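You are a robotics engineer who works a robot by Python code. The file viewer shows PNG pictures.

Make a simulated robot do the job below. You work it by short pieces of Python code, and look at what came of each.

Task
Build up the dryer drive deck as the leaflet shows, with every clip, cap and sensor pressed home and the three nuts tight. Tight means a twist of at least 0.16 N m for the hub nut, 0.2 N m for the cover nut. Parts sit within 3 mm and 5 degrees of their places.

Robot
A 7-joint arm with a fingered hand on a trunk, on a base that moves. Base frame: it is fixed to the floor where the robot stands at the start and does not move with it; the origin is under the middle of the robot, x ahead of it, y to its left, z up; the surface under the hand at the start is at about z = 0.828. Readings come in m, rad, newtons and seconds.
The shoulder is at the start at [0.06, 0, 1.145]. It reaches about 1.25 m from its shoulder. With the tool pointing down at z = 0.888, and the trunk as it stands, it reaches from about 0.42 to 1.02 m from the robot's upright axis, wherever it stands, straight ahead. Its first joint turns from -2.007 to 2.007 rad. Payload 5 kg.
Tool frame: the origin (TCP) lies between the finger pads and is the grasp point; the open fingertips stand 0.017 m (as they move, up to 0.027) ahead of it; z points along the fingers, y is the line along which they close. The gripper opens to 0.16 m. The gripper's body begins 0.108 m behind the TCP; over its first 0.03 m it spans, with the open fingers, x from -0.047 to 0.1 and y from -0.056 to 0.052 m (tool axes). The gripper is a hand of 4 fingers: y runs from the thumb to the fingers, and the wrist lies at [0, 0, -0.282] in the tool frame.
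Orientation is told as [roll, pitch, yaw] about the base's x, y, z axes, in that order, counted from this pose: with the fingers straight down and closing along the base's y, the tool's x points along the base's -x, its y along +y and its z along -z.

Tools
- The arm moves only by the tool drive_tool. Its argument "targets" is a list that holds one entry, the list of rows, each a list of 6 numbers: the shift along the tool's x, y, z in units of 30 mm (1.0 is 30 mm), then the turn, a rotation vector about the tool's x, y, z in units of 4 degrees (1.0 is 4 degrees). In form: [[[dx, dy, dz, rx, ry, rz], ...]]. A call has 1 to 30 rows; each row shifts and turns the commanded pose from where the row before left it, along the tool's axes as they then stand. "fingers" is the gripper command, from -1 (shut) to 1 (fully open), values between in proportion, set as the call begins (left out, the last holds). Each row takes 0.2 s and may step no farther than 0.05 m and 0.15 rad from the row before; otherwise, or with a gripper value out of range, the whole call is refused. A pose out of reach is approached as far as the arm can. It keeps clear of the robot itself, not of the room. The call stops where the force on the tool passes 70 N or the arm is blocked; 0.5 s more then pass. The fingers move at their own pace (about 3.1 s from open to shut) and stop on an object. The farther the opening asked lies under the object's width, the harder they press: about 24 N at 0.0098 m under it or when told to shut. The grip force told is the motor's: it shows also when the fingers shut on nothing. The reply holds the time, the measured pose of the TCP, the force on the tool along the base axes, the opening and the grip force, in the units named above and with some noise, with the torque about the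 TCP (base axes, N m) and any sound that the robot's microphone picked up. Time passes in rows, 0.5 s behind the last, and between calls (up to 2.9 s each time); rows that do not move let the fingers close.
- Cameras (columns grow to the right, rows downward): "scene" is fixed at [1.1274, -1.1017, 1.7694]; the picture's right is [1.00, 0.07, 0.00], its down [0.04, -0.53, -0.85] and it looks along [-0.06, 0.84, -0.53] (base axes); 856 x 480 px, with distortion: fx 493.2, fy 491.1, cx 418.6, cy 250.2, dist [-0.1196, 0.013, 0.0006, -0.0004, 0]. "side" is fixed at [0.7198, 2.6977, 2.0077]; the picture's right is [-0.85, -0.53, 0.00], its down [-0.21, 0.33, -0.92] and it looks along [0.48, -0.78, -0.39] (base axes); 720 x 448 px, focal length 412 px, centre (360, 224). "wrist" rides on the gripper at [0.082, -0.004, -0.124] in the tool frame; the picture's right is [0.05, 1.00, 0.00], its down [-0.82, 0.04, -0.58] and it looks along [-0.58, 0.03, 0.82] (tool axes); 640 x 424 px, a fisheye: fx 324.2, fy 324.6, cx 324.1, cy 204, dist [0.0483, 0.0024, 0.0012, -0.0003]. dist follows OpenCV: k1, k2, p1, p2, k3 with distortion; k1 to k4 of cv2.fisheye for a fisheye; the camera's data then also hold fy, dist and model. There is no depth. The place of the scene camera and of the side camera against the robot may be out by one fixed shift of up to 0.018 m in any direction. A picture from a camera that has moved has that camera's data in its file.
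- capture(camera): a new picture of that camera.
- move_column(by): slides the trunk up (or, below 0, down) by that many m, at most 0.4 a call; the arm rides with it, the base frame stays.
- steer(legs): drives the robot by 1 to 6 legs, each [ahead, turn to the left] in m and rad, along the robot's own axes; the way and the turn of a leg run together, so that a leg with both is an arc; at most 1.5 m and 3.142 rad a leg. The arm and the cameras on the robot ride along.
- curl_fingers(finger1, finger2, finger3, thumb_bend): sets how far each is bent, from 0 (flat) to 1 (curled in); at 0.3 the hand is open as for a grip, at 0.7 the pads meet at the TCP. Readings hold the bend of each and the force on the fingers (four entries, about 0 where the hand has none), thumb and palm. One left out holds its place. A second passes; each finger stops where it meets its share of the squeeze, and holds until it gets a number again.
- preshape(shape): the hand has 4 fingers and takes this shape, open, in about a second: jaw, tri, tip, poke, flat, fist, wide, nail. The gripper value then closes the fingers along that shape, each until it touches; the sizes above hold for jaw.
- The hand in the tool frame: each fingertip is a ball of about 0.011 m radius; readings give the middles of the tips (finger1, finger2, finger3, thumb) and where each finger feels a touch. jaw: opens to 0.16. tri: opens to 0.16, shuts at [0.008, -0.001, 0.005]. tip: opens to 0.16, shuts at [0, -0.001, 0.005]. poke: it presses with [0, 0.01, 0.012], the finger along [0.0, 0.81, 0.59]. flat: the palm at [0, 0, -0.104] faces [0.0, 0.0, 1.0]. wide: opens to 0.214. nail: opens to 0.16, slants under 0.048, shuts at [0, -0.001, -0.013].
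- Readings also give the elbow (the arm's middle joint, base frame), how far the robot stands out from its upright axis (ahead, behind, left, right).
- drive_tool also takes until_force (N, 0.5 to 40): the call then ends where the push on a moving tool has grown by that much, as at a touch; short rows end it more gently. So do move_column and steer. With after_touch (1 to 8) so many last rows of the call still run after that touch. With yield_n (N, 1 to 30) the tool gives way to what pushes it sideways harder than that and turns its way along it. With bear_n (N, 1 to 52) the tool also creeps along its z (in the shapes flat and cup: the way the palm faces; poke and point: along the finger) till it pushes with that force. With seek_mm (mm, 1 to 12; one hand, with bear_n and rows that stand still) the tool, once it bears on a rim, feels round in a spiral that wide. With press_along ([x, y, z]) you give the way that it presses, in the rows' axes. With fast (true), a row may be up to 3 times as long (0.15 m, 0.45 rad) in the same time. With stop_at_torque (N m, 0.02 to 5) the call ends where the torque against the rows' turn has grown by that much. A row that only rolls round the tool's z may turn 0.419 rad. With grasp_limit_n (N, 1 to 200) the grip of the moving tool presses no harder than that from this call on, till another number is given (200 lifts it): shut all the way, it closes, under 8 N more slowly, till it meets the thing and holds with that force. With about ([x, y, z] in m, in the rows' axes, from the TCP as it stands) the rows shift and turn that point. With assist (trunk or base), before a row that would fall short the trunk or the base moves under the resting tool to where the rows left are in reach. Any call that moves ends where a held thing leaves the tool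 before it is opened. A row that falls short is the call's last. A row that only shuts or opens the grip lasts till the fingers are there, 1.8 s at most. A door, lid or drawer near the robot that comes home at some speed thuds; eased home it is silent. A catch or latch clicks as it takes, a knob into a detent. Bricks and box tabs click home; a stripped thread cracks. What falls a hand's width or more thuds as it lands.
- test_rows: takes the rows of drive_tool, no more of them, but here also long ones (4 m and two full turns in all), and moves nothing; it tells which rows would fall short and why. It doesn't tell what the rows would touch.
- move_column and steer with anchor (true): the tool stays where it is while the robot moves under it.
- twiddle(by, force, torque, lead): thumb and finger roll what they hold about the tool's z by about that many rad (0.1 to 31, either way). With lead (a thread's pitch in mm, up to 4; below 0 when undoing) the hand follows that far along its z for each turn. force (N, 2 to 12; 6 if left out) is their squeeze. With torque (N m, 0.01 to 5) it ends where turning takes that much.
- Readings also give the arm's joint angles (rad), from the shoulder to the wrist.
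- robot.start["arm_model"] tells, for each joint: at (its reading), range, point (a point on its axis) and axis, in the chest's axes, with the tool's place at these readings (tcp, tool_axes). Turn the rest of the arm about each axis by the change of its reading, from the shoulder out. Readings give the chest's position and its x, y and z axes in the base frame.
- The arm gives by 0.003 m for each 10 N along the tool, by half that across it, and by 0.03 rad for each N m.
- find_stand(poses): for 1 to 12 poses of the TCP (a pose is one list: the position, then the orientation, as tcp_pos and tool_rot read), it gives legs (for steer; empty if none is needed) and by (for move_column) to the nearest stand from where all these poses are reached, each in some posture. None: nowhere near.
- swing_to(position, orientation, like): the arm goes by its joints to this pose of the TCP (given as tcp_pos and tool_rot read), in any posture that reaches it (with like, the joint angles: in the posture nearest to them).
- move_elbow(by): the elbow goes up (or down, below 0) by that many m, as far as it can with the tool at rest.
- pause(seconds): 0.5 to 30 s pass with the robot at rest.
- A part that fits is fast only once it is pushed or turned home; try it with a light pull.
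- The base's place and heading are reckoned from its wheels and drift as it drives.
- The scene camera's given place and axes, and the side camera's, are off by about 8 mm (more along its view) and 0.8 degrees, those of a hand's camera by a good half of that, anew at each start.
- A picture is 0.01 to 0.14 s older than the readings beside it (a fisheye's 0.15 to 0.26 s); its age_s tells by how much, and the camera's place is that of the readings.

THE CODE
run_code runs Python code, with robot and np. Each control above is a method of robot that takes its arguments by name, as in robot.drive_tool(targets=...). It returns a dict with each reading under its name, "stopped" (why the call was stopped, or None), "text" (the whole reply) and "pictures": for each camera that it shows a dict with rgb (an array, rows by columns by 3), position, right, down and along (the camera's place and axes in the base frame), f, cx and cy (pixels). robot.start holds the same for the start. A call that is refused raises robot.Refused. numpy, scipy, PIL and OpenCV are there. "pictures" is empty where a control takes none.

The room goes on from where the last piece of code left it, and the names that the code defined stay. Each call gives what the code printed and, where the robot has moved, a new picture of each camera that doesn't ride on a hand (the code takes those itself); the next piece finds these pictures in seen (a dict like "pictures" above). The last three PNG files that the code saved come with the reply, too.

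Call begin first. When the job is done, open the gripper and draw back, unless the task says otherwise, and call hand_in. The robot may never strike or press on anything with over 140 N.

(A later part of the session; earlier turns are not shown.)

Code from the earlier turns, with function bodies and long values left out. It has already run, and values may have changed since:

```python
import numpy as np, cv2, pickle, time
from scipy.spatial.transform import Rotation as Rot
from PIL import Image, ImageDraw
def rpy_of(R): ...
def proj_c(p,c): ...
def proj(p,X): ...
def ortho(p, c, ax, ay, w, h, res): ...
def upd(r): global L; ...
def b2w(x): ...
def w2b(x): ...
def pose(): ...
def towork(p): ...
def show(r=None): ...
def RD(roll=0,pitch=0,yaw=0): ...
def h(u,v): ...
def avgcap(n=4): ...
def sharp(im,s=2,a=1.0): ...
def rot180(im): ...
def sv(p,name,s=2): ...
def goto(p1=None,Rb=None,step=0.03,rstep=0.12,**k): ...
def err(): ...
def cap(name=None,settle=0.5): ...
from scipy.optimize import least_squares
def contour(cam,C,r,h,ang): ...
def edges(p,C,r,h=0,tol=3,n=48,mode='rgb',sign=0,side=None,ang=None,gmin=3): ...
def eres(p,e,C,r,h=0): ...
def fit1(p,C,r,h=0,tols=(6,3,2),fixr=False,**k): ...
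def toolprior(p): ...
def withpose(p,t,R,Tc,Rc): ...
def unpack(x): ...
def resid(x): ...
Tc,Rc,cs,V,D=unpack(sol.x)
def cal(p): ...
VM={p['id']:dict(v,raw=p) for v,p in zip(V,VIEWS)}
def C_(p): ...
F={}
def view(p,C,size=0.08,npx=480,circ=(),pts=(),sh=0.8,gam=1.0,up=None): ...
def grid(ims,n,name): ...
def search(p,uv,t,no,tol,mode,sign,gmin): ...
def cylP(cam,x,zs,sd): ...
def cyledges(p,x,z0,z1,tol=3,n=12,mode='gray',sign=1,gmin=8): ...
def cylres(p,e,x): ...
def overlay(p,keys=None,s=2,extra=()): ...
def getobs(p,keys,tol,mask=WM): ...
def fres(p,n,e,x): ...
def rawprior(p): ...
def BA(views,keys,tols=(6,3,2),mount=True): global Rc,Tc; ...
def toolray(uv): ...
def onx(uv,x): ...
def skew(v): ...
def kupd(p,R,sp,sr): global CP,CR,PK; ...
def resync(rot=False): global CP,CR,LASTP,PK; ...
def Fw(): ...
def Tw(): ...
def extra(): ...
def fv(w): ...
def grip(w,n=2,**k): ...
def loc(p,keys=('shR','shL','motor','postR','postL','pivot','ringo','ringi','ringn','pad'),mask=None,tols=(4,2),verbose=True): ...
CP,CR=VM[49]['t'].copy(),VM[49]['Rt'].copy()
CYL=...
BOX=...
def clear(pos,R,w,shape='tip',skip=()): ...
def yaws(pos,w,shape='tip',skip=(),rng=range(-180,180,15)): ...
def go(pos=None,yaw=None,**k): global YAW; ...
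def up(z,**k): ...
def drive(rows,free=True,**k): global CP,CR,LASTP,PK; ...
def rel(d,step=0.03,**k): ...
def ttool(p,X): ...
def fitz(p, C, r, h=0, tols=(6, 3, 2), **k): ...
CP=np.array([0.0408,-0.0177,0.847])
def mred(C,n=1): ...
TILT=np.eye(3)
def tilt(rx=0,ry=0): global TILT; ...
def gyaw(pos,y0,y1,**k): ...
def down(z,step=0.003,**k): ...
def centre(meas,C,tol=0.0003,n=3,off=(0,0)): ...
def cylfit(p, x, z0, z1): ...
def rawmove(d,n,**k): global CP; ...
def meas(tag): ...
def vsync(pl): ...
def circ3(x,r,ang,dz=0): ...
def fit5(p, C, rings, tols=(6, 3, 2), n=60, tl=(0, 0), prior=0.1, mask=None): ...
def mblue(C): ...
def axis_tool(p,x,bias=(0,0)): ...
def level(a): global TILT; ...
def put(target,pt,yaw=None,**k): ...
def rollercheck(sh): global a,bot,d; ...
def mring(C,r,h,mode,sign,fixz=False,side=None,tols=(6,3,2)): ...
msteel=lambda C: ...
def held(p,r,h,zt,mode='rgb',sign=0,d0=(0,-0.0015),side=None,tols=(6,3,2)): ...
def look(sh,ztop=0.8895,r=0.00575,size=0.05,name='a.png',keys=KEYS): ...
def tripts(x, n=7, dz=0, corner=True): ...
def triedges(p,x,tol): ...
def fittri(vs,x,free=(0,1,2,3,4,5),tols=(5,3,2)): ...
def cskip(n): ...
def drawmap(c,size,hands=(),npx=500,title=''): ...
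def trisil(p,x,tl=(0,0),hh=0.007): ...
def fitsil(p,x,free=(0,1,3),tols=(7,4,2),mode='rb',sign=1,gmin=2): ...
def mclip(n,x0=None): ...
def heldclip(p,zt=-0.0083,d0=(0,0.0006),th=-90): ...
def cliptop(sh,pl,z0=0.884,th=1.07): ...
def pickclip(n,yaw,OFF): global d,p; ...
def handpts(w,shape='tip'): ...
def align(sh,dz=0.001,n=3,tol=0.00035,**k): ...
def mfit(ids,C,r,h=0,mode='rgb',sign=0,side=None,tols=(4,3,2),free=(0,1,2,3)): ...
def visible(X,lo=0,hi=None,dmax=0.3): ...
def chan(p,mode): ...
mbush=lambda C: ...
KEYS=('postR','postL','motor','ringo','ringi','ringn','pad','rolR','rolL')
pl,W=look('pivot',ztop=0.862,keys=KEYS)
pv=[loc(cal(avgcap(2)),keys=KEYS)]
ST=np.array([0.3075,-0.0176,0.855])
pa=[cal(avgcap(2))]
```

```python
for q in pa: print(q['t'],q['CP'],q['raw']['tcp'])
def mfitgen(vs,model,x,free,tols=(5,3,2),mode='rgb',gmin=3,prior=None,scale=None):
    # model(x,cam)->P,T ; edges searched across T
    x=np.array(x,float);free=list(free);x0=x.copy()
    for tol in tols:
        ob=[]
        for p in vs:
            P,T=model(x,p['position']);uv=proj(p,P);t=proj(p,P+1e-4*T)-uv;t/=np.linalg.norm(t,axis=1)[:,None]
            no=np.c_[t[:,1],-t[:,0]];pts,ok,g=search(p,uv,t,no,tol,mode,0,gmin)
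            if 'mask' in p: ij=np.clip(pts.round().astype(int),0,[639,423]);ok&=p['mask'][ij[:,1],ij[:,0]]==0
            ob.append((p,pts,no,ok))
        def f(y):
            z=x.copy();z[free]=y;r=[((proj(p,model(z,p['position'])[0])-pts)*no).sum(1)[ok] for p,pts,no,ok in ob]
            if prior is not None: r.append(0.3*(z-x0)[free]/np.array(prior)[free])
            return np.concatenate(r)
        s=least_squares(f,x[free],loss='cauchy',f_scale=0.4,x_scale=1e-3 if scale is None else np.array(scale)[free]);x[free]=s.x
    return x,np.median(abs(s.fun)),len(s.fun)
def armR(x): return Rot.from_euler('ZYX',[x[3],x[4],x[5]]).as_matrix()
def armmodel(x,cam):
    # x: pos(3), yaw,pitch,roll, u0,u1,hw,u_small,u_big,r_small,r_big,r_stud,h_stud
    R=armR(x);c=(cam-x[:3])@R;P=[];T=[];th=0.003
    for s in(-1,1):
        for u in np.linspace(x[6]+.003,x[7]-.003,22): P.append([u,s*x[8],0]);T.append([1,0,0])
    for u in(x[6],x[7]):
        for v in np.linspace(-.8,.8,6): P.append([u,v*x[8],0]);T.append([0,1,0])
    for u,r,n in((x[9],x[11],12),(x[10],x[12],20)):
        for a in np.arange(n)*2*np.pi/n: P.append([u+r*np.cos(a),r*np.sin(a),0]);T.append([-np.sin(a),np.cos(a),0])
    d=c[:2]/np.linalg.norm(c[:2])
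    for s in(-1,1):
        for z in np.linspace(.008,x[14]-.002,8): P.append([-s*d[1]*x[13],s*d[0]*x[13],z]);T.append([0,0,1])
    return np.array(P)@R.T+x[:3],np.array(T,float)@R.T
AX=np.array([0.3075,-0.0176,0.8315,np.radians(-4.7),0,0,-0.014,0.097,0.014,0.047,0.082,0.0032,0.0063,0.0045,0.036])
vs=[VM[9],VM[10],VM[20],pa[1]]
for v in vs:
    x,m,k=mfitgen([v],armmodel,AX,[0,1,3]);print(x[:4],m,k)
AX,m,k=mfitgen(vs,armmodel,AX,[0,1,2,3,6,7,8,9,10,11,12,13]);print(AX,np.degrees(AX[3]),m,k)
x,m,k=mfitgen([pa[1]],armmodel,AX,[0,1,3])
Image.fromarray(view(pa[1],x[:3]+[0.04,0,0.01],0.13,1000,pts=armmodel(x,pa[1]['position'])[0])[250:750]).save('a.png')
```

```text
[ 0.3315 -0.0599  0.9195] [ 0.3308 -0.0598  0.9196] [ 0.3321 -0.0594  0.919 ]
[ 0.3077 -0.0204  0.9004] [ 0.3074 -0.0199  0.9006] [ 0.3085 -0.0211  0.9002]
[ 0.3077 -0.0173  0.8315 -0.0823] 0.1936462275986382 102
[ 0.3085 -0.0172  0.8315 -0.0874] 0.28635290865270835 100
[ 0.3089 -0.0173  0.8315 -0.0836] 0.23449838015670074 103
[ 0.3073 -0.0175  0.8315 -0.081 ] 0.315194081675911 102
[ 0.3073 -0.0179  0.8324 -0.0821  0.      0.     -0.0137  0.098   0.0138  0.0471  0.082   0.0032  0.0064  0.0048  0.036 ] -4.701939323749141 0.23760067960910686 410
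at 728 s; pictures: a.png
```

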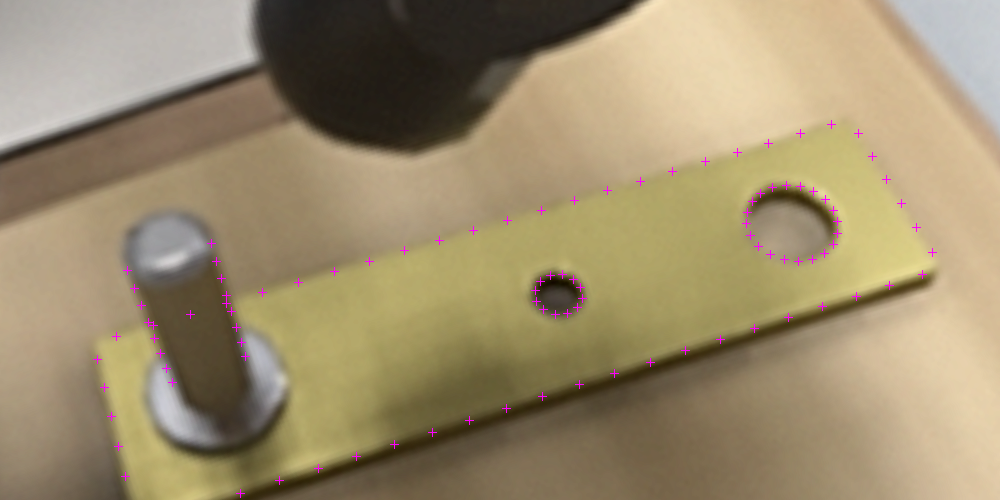

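```python
AX[:4]=x[:4]
def marm(x0,free=(0,1,3),tols=(5,3,2),prior=None):
    p=cal(cap());p['mask']=fingermask(p);x,m,k=mfitgen([p],armmodel,x0,free,tols,prior=prior,scale=[1e-3]*3+[1e-2]*3+[1e-3]*9);p['fit']=x
    print('arm',x[:3],np.degrees(x[3:6]).round(2),round(m,2),k);return p,x
def fingermask(p,grow=3):
    tp=p['tips'];m=np.zeros((424,640),np.uint8)
    def pj(X): return proj_c(p,(np.array(X,float).reshape(-1,3)-Tc)@Rc)[0]
    f,t=tp[1],tp[3]
    ch=[[(f,.0115),(f+[0,.0135,-.02],.014),([0,.052+(f[1]-.011)*.55,-.051],.016)],[(t,.0135),(t+[0,-.0105,-.0245],.019),([0,-.053+(t[1]+.013)*.55,-.053],.021)]]
    for c in ch:
        for (a,ra),(b,rb) in zip(c[:-1],c[1:]):
            for s in np.linspace(0,1,8):
                X=np.array(a)*(1-s)+np.array(b)*s;r=ra*(1-s)+rb*s
                cv2.circle(m,tuple(pj(X).round().astype(int)),int(324*r/np.linalg.norm(X-Tc))+grow,1,-1)
    return m
GP=np.array([0,0,0.005]);zg=0.8555
put([AX[0],AX[1],0.878],GP)
p,x=marm(AX);e=np.r_[x[:2],0]-(p['t']+p['Rt']@GP)*[1,1,0];print(e);rel(e)
r=down(CP[2]-(0.878-zg),0.003,until_force=2.5);assert not r['stopped']
for i in range(2):
    p,x=marm(AX);e=np.r_[x[:2],0]-(p['t']+p['Rt']@GP)*[1,1,0];print(e)
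    if np.linalg.norm(e)<0.0004: break
    rel(e)
r=drive([[0]*6]*8,fingers=-1,grasp_limit_n=200,free=False);show();extra()
p0,x0=marm(AX)
rel([0,0,0.012],step=0.002,free=False);show();extra()
PRI6=[0.002,0.002,0.002,0.05,0.1,0.1]+[1]*9
x1=x0.copy();x1[2]+=0.0115;x1[4]=0.03
p1,x1=marm(x1,range(6),(9,5,3,2),PRI6)
upd(robot.pause(seconds=4));p2,x2=marm(x1,range(6),(5,3,2),PRI6)
grid([view(q,xx[:3]+[0.04,0,0.01],0.14,1000,pts=armmodel(xx,q['position'])[0],gam=0.8)[200:800] for q,xx in((p1,x1),(p2,x2))],1,'a.png')
```

```text
arm [ 0.3071 -0.0175  0.8324] [-4.86  0.    0.  ] 0.21 102
[-0.0004  0.0009  0.    ]
arm [ 0.307  -0.0175  0.8324] [-4.85  0.    0.  ] 0.22 91
[-0.0004 -0.0004  0.    ]
arm [ 0.3067 -0.0175  0.8324] [-4.83  0.    0.  ] 0.25 92
[-0.0005 -0.0002  0.    ]
t 736.1 pos [ 0.3063 -0.0175  0.8612] rpy [ -0.1 -10.   85.5] F [ 0.1 -0.6 -0.8] T [0.01 0.04 0.  ] w 0.0062 g 24.4 stop None
    finger forces: [0.0, 21.4, 0.0, 0.0, 21.4, 0.2] | fingertips: [[0.0296, 0.1008, 0.0023], [0.0005, 0.0103, 0.0061], [-0.0301, 0.0972, 0.0037], [0.0004, -0.0149, 0.0019]] | touch: [-, [0.0002, 0.0027, 0.0059], -, [0.0002, -0.0057, 0.0023]]
arm [ 0.3074 -0.0165  0.8324] [-4.72  0.    0.  ] 0.23 73
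t 738.4 pos [ 0.3058 -0.0182  0.8732] rpy [ -0.1 -10.   85.5] F [-0.3  0.1 -0.8] T [ 0.02  0.06 -0.04] w 0.0063 g 23.7 stop None
    finger forces: [0.0, 21.5, 0.0, 0.1, 21.5, 0.0] | fingertips: [[0.0299, 0.0938, 0.0047], [0.0005, 0.0103, 0.0061], [-0.0293, 0.0947, 0.0037], [0.0004, -0.0149, 0.0019]] | touch: [-, [0.0005, 0.0045, 0.0062], -, [0.0001, -0.0061, 0.0039]]
arm [ 0.3068 -0.0172  0.8456] [-4.78 -0.06  0.52] 0.19 78
arm [ 0.3069 -0.0172  0.8454] [-4.86 -0.35  0.58] 0.15 77
at 743 s; pictures: scene, side, a.png
```

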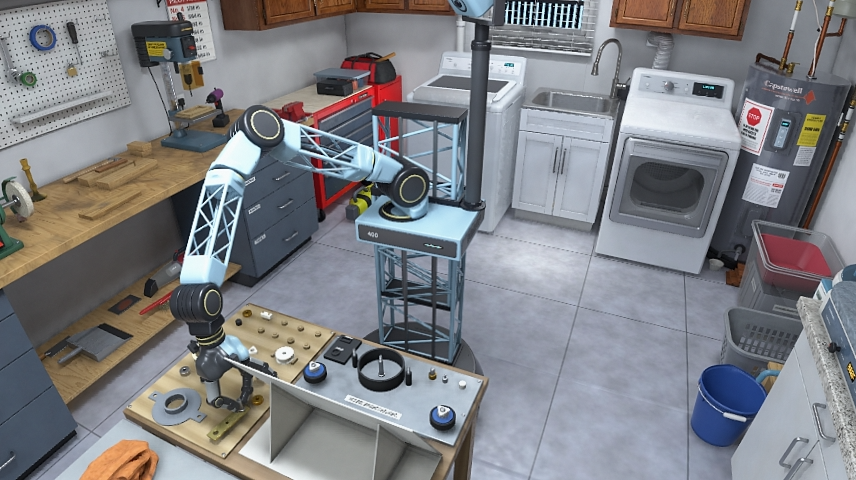

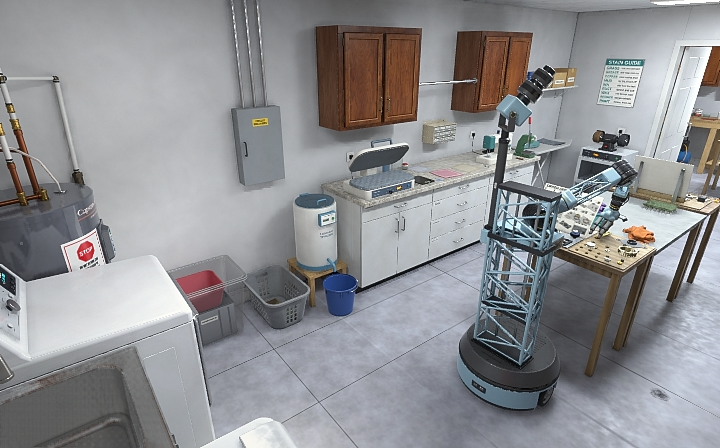

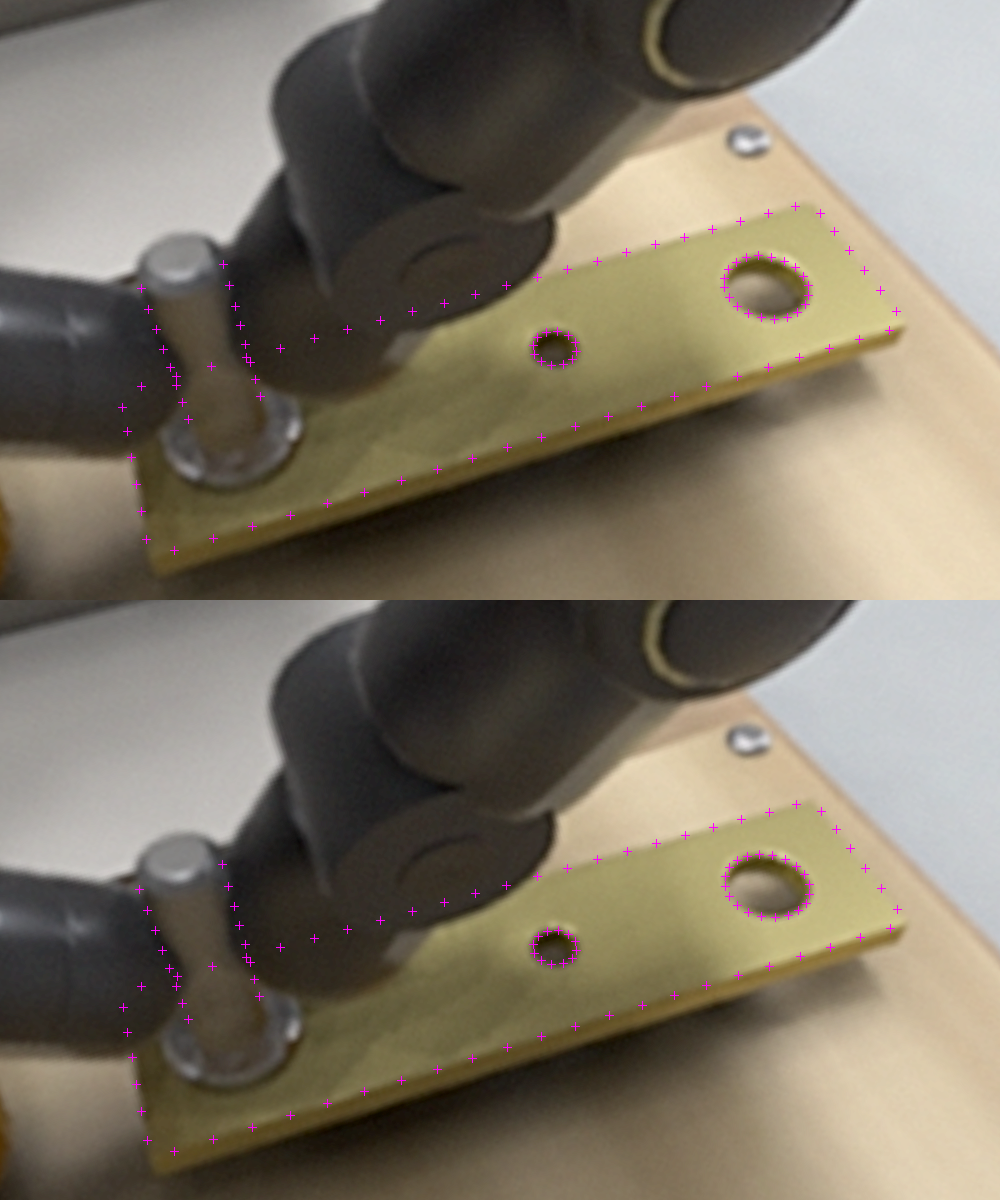

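```python
def arm2tool(p,x): return ttool(p,x[:3]),p['Rt'].T@armR(x)
def tool2arm(t,R,h):
    x=AX.copy();x[:3]=t+R@h[0];x[3:6]=Rot.from_matrix(R@h[1]).as_euler('ZYX');return x
AH=arm2tool(p2,x2);CYL.pop('armstud');BOX.pop('arm')
goto([0.29,-0.06,0.93],step=0.01);goto([0.12,-0.09,0.96],step=0.02);go([0.03,0.0,0.96],1.2,step=0.02)
ZA=0.8478;TH=np.arctan2(F['pivot'][1]-F['pad'][1],F['pivot'][0]-F['pad'][0])
u=np.array([np.cos(TH),np.sin(TH),0]);STUD=np.r_[F['pivot'][:2],0]-0.082*u
def armgoal(z,h):
    R=Rot.from_euler('Z',TH).as_matrix()@h[1].T;return np.r_[STUD[:2],z]-R@h[0],R
goto(*armgoal(0.93,AH),step=0.025);goto(*armgoal(0.873,AH),step=0.01)
def armlook(name='a.png'):
    global AH
    p=cal(cap());p['mask']=fingermask(p);pl=loc(p,keys=('postL','motor','ringo','ringi','ringn','rolL','rolR'),mask=p['mask'])
    x0=tool2arm(pl['t'],pl['Rt'],AH);x,m,k=mfitgen([pl],armmodel,x0,range(6),(4,3,2),prior=[0.001,0.001,0.001,0.02,0.01,0.02]+[1]*9,scale=[1e-3]*3+[1e-2]*3+[1e-3]*9)
    AH=arm2tool(pl,x);R=armR(x);b=x[:3]+R@[0.082,0,0];s=x[:3]+R@[0.047,0,0]
    print('big',((b-F['pivot'])*1000).round(2),'small',((s-F['pin'])*1000).round(2),'ang',np.degrees([x[3]-TH,x[4],x[5]]).round(2),round(m,2),k,'z',x[2].round(4))
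    Image.fromarray(view(pl,(b+s)/2,0.075,900,gam=0.8,pts=armmodel(x,pl['position'])[0],circ=[[*F['pivot'][:2],0.862,0.0058],[*F['pin'][:2],0.853,0.0028]])).save(name)
    return pl,x,b,s
pl,x,b,s=armlook();sv(pl,'b.png')
```

```text
loc [-0.22  0.39 -0.84 -2.3   0.19  0.67] [('postL', 10), ('motor', 16), ('ringo', 10), ('ringi', 16), ('ringn', 10), ('rolL', 42), ('rolR', 17)]
big [-0.89  0.67 13.55] small [-0.9   0.63 21.43] ang [-0.07 -1.85  0.88] 0.18 77 z 0.8729
at 757 s; pictures: scene, side, a.png, b.png
```

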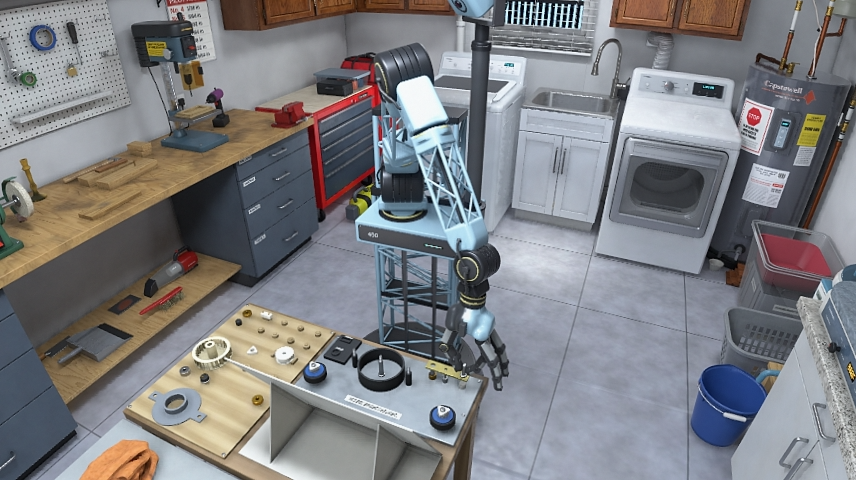

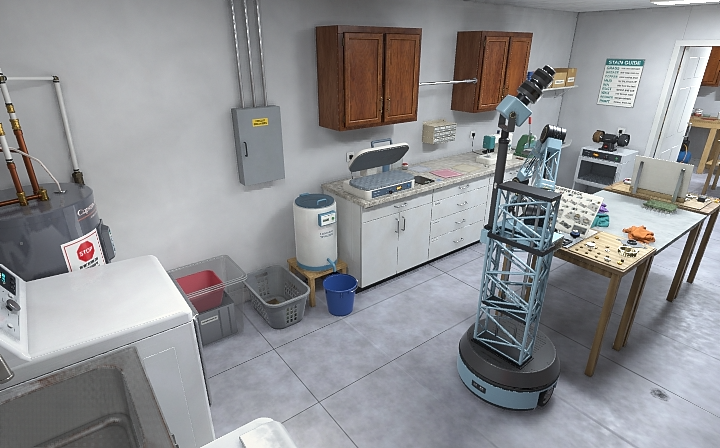

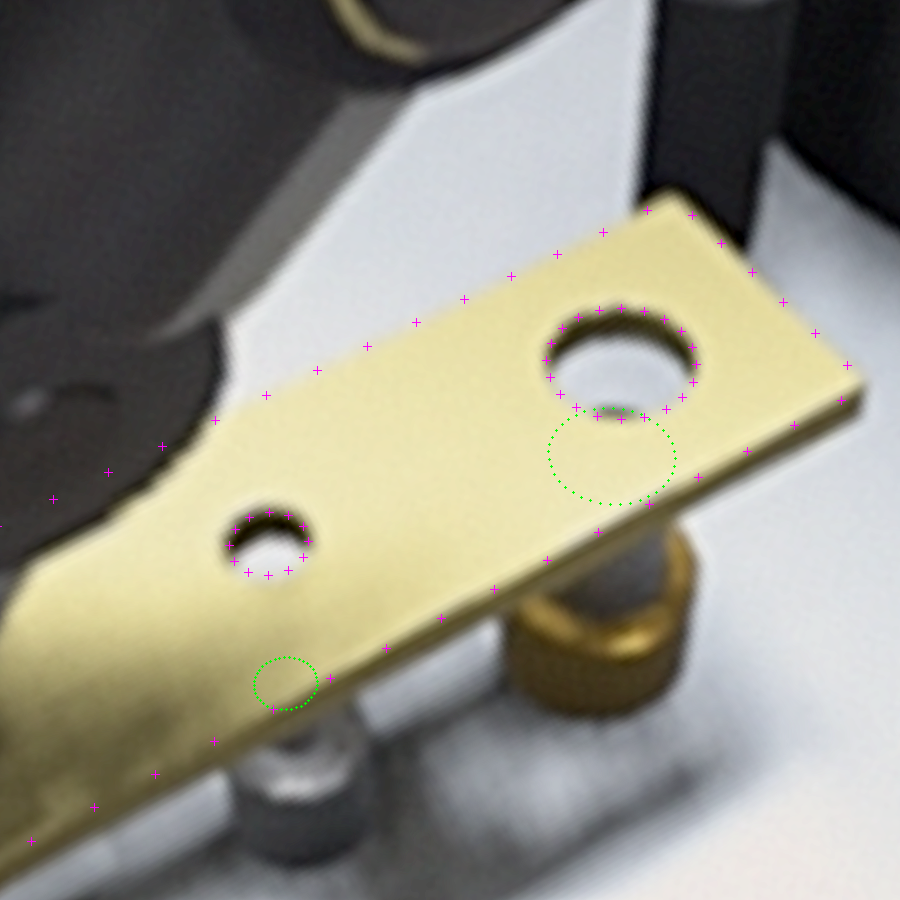

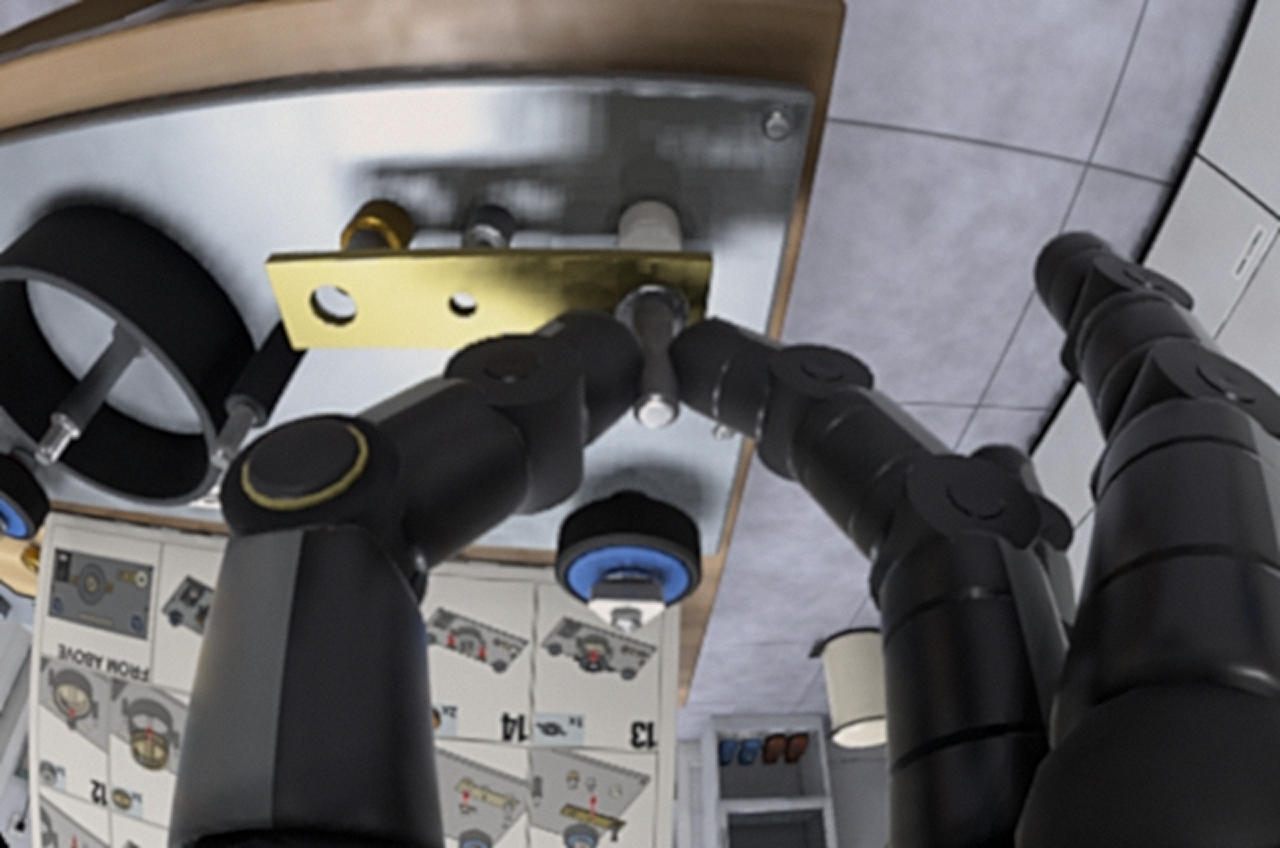

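```python
def armstep(pl,x,z,gain=0.9,pitch=0.0,**k):
    # move so that the measured arm pose goes to the goal
    Rg=Rot.from_euler('ZY',[TH,pitch]).as_matrix();dR=Rot.from_rotvec(Rot.from_matrix(Rg@armR(x).T).as_rotvec()*gain).as_matrix()
    b=x[:3]+armR(x)@[0.07,0,0];bg=np.r_[STUD[:2]+0.07*u[:2],z];d=bg-b;d[:2]*=gain
    piv=b+(CP-pl['t']);return goto(piv+d+dR@(CP-piv),dR@CR,**k)
armstep(pl,x,0.869,step=0.003,until_force=3);pl,x,b,s=armlook()
armstep(pl,x,0.8675,gain=0.7,step=0.003,until_force=3);pl,x,b,s=armlook()
r=armstep(pl,x,0.860,gain=0.6,step=0.001,until_force=3);show();pl,x,b,s=armlook()
```

```text
loc [-0.48  0.67 -1.05 -0.61 -0.16  0.08] [('postL', 10), ('motor', 16), ('ringo', 11), ('ringi', 15), ('ringn', 10), ('rolL', 42)]
big [0.02 0.4  6.18] small [-0.03  0.39 15.2 ] ang [ 0.    0.03 -0.05] 0.17 75 z 0.8682
loc [-0.44  0.83 -0.79 -0.63 -0.3   0.11] [('postL', 10), ('motor', 16), ('ringo', 12), ('ringi', 15), ('ringn', 10), ('rolL', 42)]
big [0.06 0.45 6.13] small [ 0.05  0.43 15.08] ang [-0.06 -0.08 -0.15] 0.17 76 z 0.868
STOP stopped in row 6: the force on the tool changed by as much as was asked; the commanded pose now lies on the row's line, as far along as the tool got
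t 760.8 pos [-0.003   0.4308  0.8913] rpy [ 2.2 -8.6  1. ] F [-0.2  0.6 -0.5] T [ 0.03 -0.01  0.02] w 0.0061 g 23.9 stop stopped in row 6: the force on the tool changed by as much as was asked; the commanded pose now lies on the row's line, as far along as the tool got
loc [ 0.1   0.71 -0.31 -1.19 -0.44  0.42] [('postL', 10), ('motor', 14), ('ringo', 12), ('ringi', 13), ('ringn', 9), ('rolL', 41)]
big [ 0.06 -0.78  5.32] small [ 0.16 -0.84 12.69] ang [-0.24 -2.67  0.11] 0.18 75 z 0.8635
at 761 s; pictures: scene, side, a.png
```

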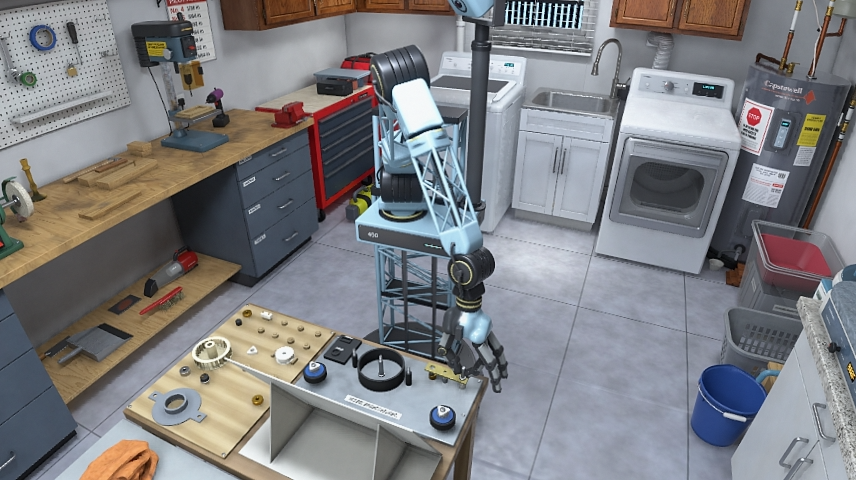

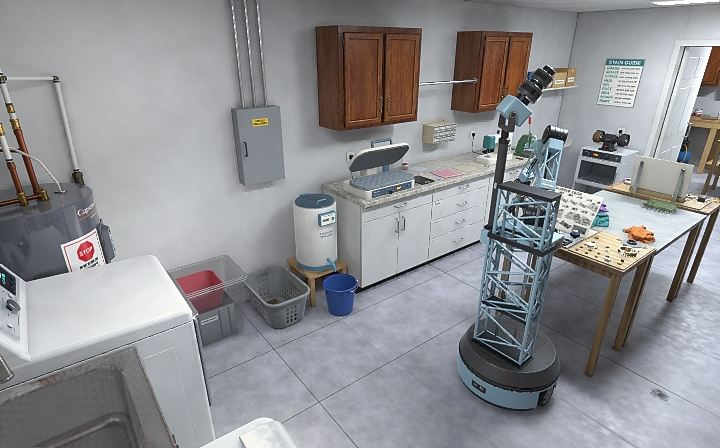

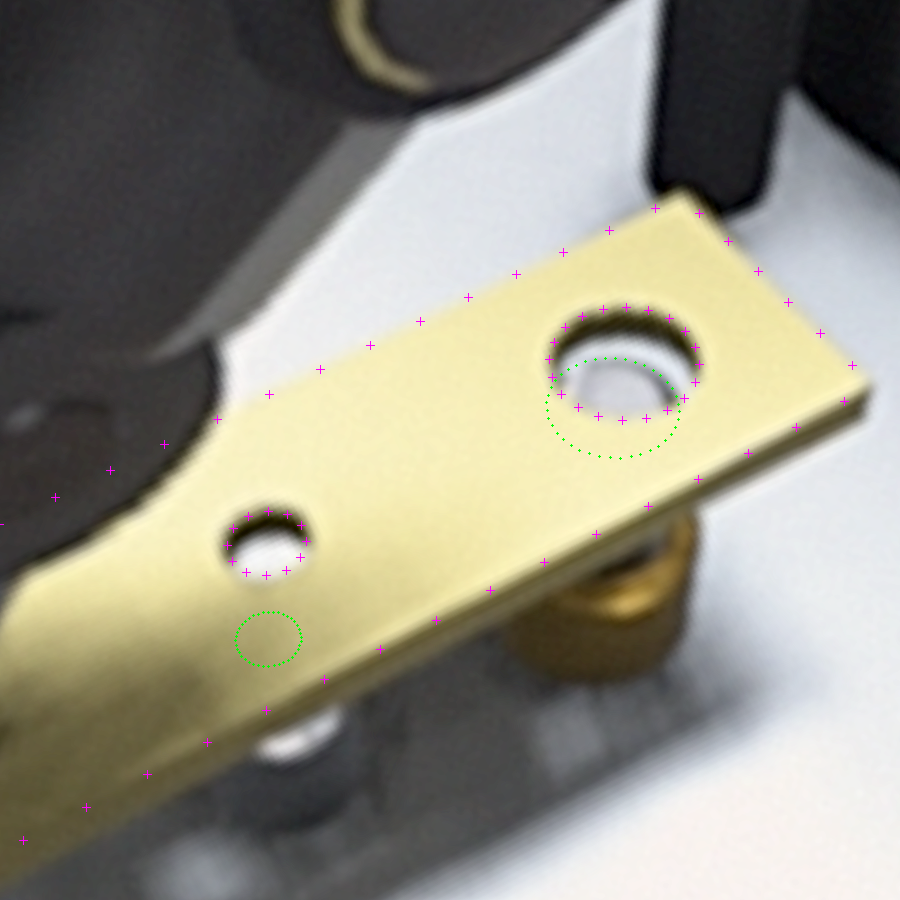

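```python
BIAS=np.array([0.0010,-0.0008,-0.0018])
def corr(x):
    y=x.copy();y[:3]+=BIAS;return y
armstep(pl,corr(x),0.8675,gain=1.0,step=0.002);pl,x,b,s=armlook()
armstep(pl,corr(x),0.866,gain=0.8,step=0.002);pl,x,b,s=armlook('b.png')
r=armstep(pl,corr(x),0.860,gain=0.6,step=0.001,until_force=3);show();pl,x,b,s=armlook()
```

```text
loc [ 0.21  0.54 -0.61 -2.17 -0.21  0.6 ] [('postL', 12), ('motor', 16), ('ringo', 11), ('ringi', 13), ('ringn', 9), ('rolL', 40)]
big [-0.66  0.71  6.07] small [-0.55  0.69 15.16] ang [-0.27  0.14 -0.13] 0.16 77 z 0.8683
loc [ 0.12  0.49 -0.72 -0.99  0.02  0.45] [('postL', 12), ('motor', 16), ('ringo', 13), ('ringi', 13), ('ringn', 9), ('rolL', 40)]
big [-1.6   0.59  5.77] small [-1.66  0.57 14.79] ang [ 0.02  0.03 -0.17] 0.16 78 z 0.8678
t 765.8 pos [-0.0054  0.4316  0.8913] rpy [ 4.8 -8.7  1.2] F [ 0.7  0.1 -1.7] T [0.01 0.01 0.03] w 0.006 g 24.3 stop None
loc [ 0.    0.14 -0.9  -1.37  0.32  0.36] [('postL', 10), ('motor', 14), ('ringo', 13), ('ringi', 10), ('ringn', 9), ('rolL', 41)]
big [-0.52  0.39 -0.63] small [-1.13  0.35  9.03] ang [ 0.92  1.08 -0.35] 0.24 77 z 0.8629
at 766 s; pictures: scene, side, b.png, a.png
```

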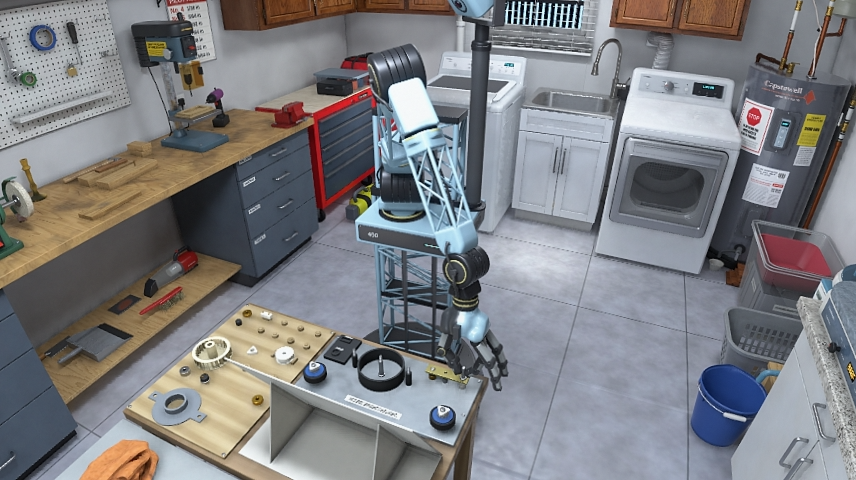

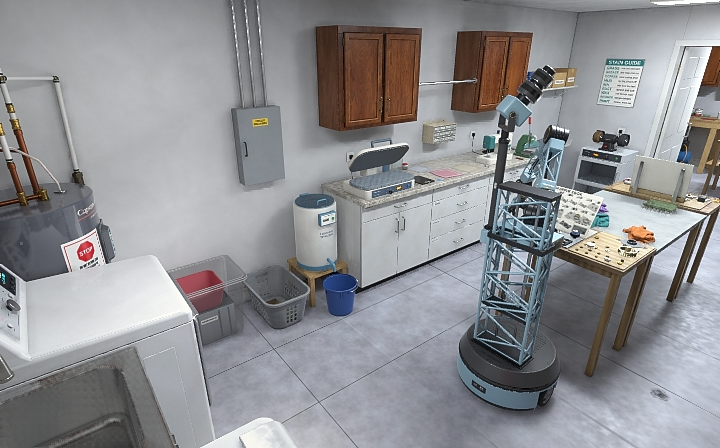

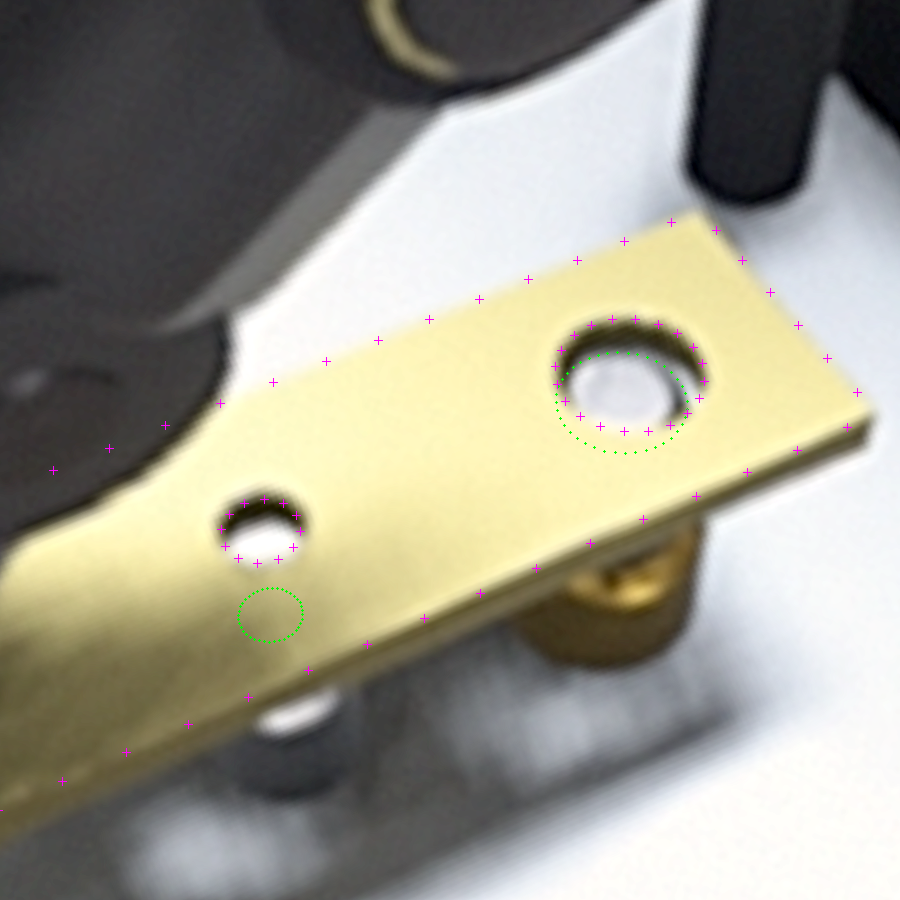

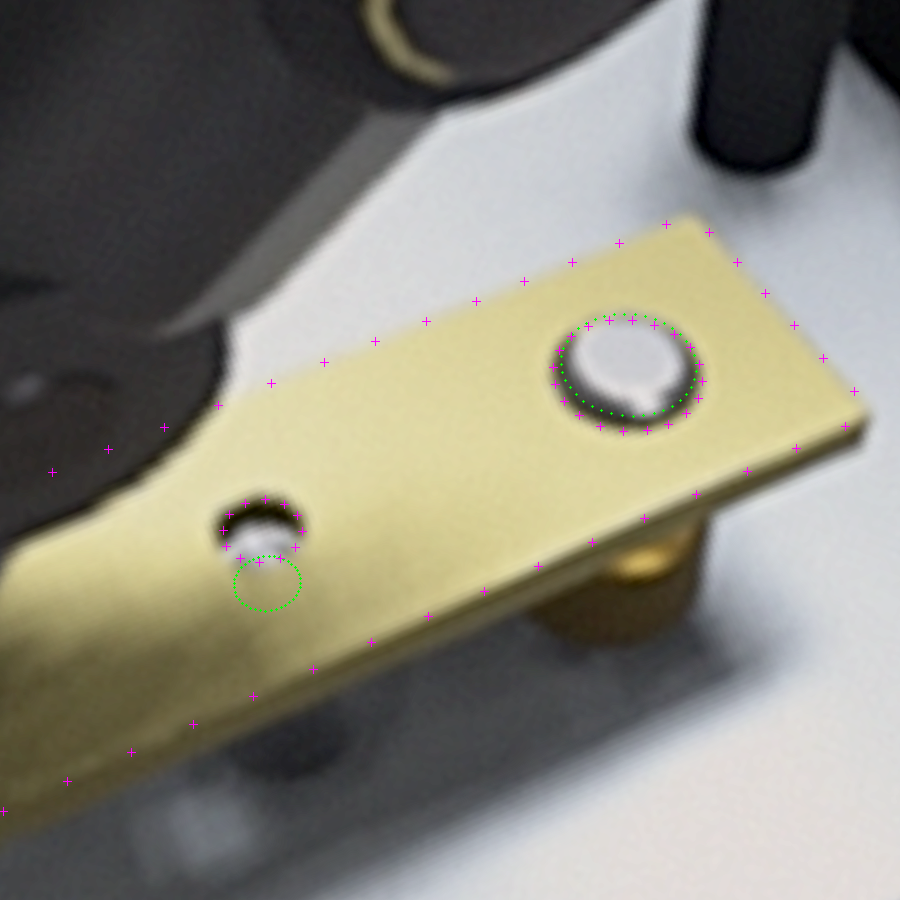

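```python
rel([0.0012,0,-0.002],step=0.001,until_force=3);pl,x,b,s=armlook('b.png')
r=rel([0,0,-0.014],step=0.001,until_force=4);show();pl,x,b,s=armlook()
```

```text
loc [ 0.28  0.21 -0.44 -2.3  -0.    0.86] [('postL', 10), ('motor', 14), ('ringo', 13), ('ringi', 10), ('ringn', 8), ('rolL', 41)]
big [ 0.5   0.14 -2.7 ] small [0.02 0.1  7.13] ang [0.71 1.35 0.07] 0.21 77 z 0.8612
STOP stopped in row 15: the force on the tool changed by as much as was asked; the commanded pose now lies on the row's line, as far along as the tool got
t 771.3 pos [-0.0028  0.4307  0.8791] rpy [ 4.7 -8.6  1.1] F [ 0.  -0.4 -0.9] T [-0.02  0.02 -0.03] w 0.0058 g 23.8 stop stopped in row 15: the force on the tool changed by as much as was asked; the commanded pose now lies on the row's line, as far along as the tool got
loc [ 0.07 -0.08 -0.61 -2.02  0.46  0.54] [('postL', 10), ('motor', 14), ('ringo', 9), ('ringi', 9), ('rolL', 38)]
big [  0.11  -0.56 -11.55] small [ 0.23 -0.57 -2.46] ang [-0.26  0.14  0.12] 0.22 74 z 0.8507
at 772 s; pictures: scene, side, b.png, a.png
```

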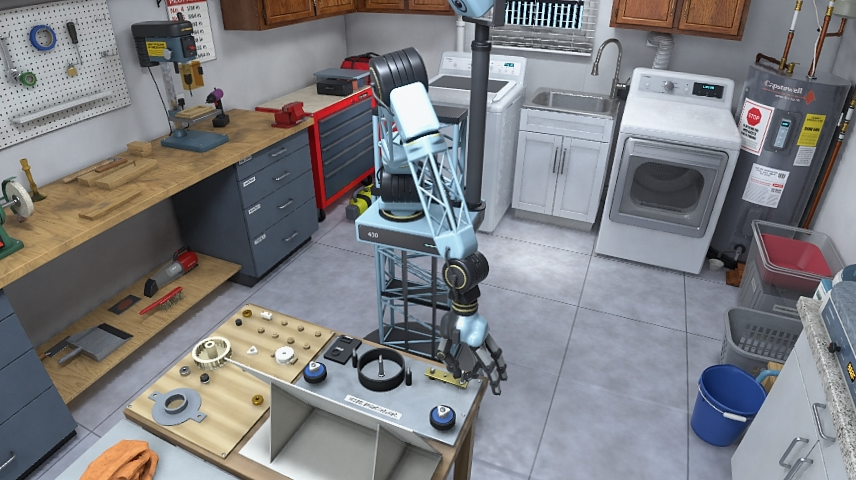

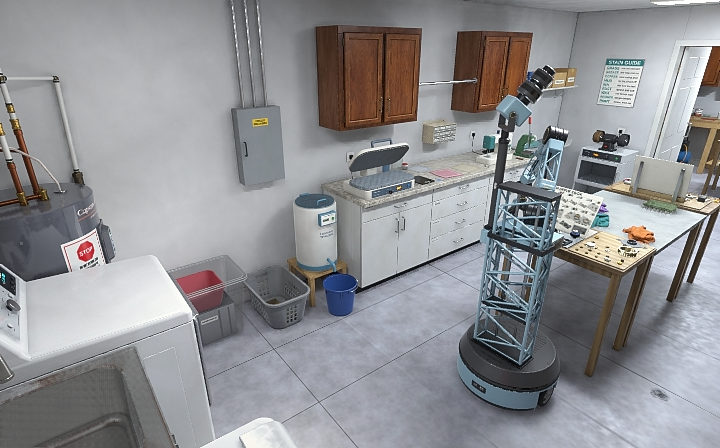

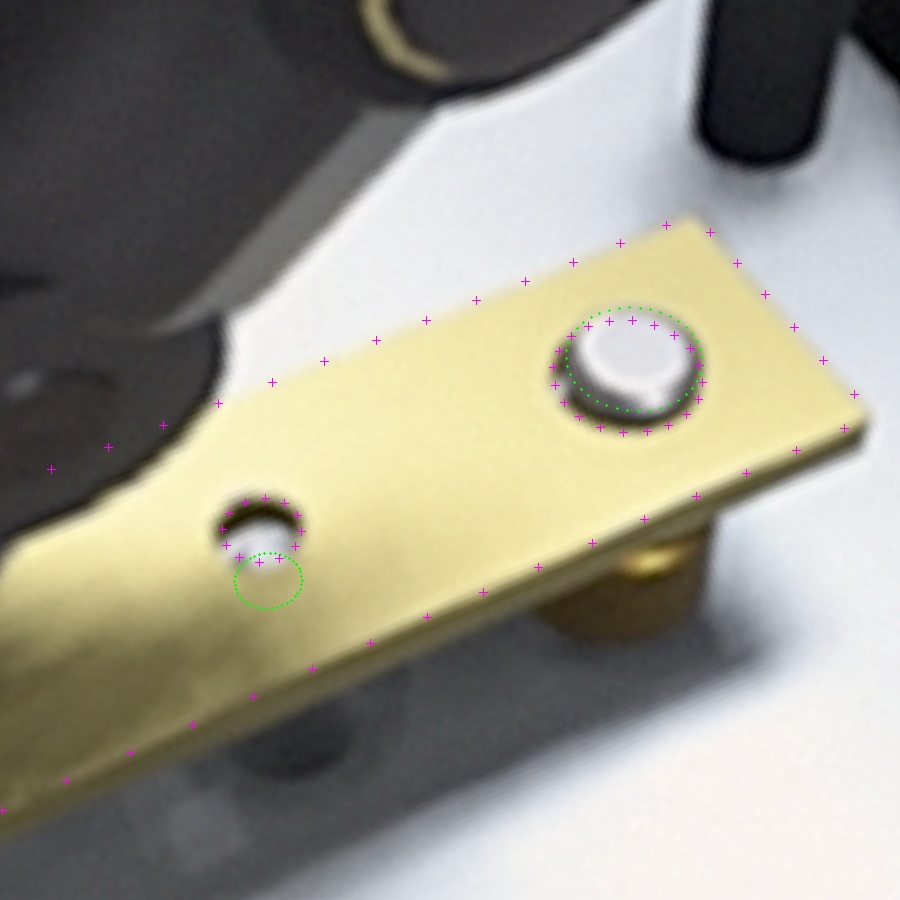

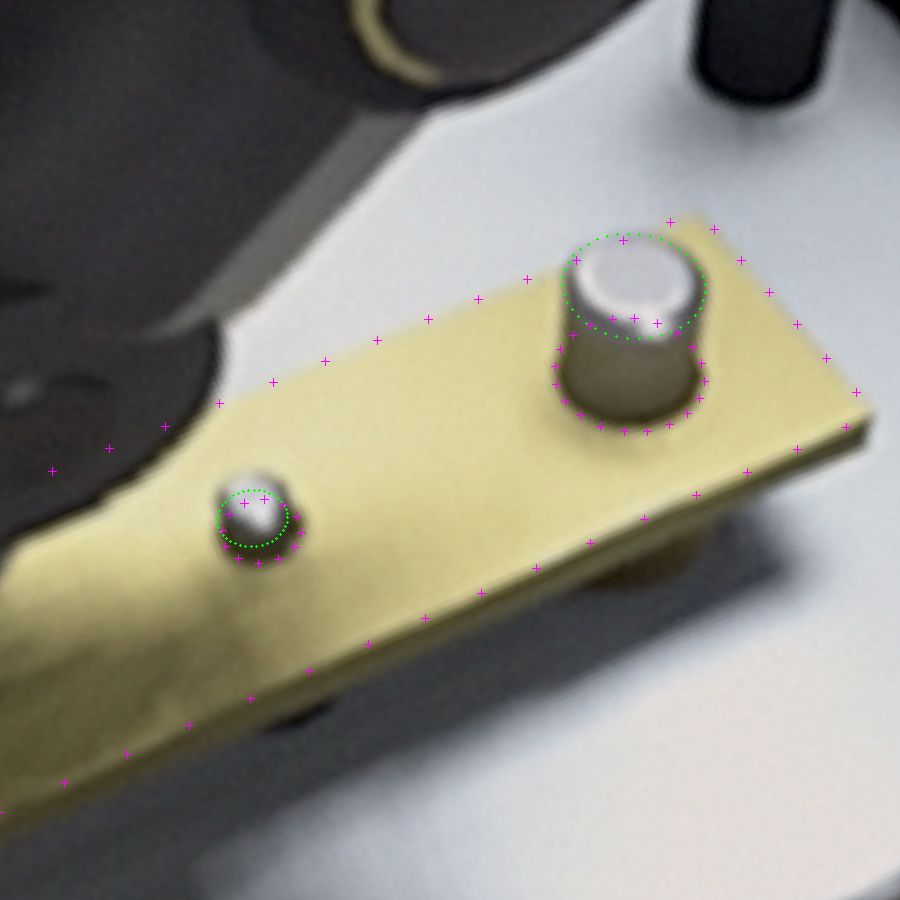

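```python
rel([0,0,-0.001],free=False);upd(robot.pause(seconds=0.5));print(Fw())
grip(0.03,5);rel([0,0,0.04],step=0.01);tilt(0);YAW=1.2
go([0.0,0.40,0.92],0)
pv=[]
for pos,yaw in(([0.01,0.40,0.915],0),([0.0,0.40,0.915],60),([0.0,0.40,0.915],-50)):
    go(pos,yaw);q=cal(avgcap(2));q['mask']=fingermask(q);q=loc(q,keys=('postL','motor','ringo','ringi','ringn','rolL','rolR'),mask=q['mask']);vsync(q);pv.append(q)
x0=AX.copy();x0[:6]=[*STUD[:2],0.8485,TH,0,0]
XA,m,k=mfitgen(pv,armmodel,x0,range(6),scale=[1e-3]*3+[1e-2]*3+[1e-3]*9);print(XA[:3],np.degrees(XA[3:6]),np.degrees(TH),m,k,STUD)
grid([view(q,[0,0.39,0.853],0.14,600,gam=0.8,circ=[[*XA[:2],0.8845,0.0048]]) for q in pv],3,'a.png')
```

```text
[0.483  1.4458 2.16  ]
loc [ 0.16  0.27 -0.84 -1.48  0.69  0.87] [('postL', 10), ('motor', 24), ('ringo', 13), ('ringi', 14), ('ringn', 12), ('rolL', 43), ('rolR', 25)]
loc [ 0.63  0.12  0.25 -0.17 -0.39  0.39] [('postL', 24), ('ringo', 8)]
loc [ 0.67  0.55 -0.58 -1.42 -0.37  1.59] [('postL', 12), ('motor', 20), ('ringo', 16), ('ringi', 14), ('rolL', 14), ('rolR', 38)]
[-0.0022  0.4306  0.8495] [-89.3591  -0.202    0.4949] -88.92974317444 0.3810035476646533 224 [-0.0031  0.4311  0.    ]
at 785 s; pictures: scene, side, a.png
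```

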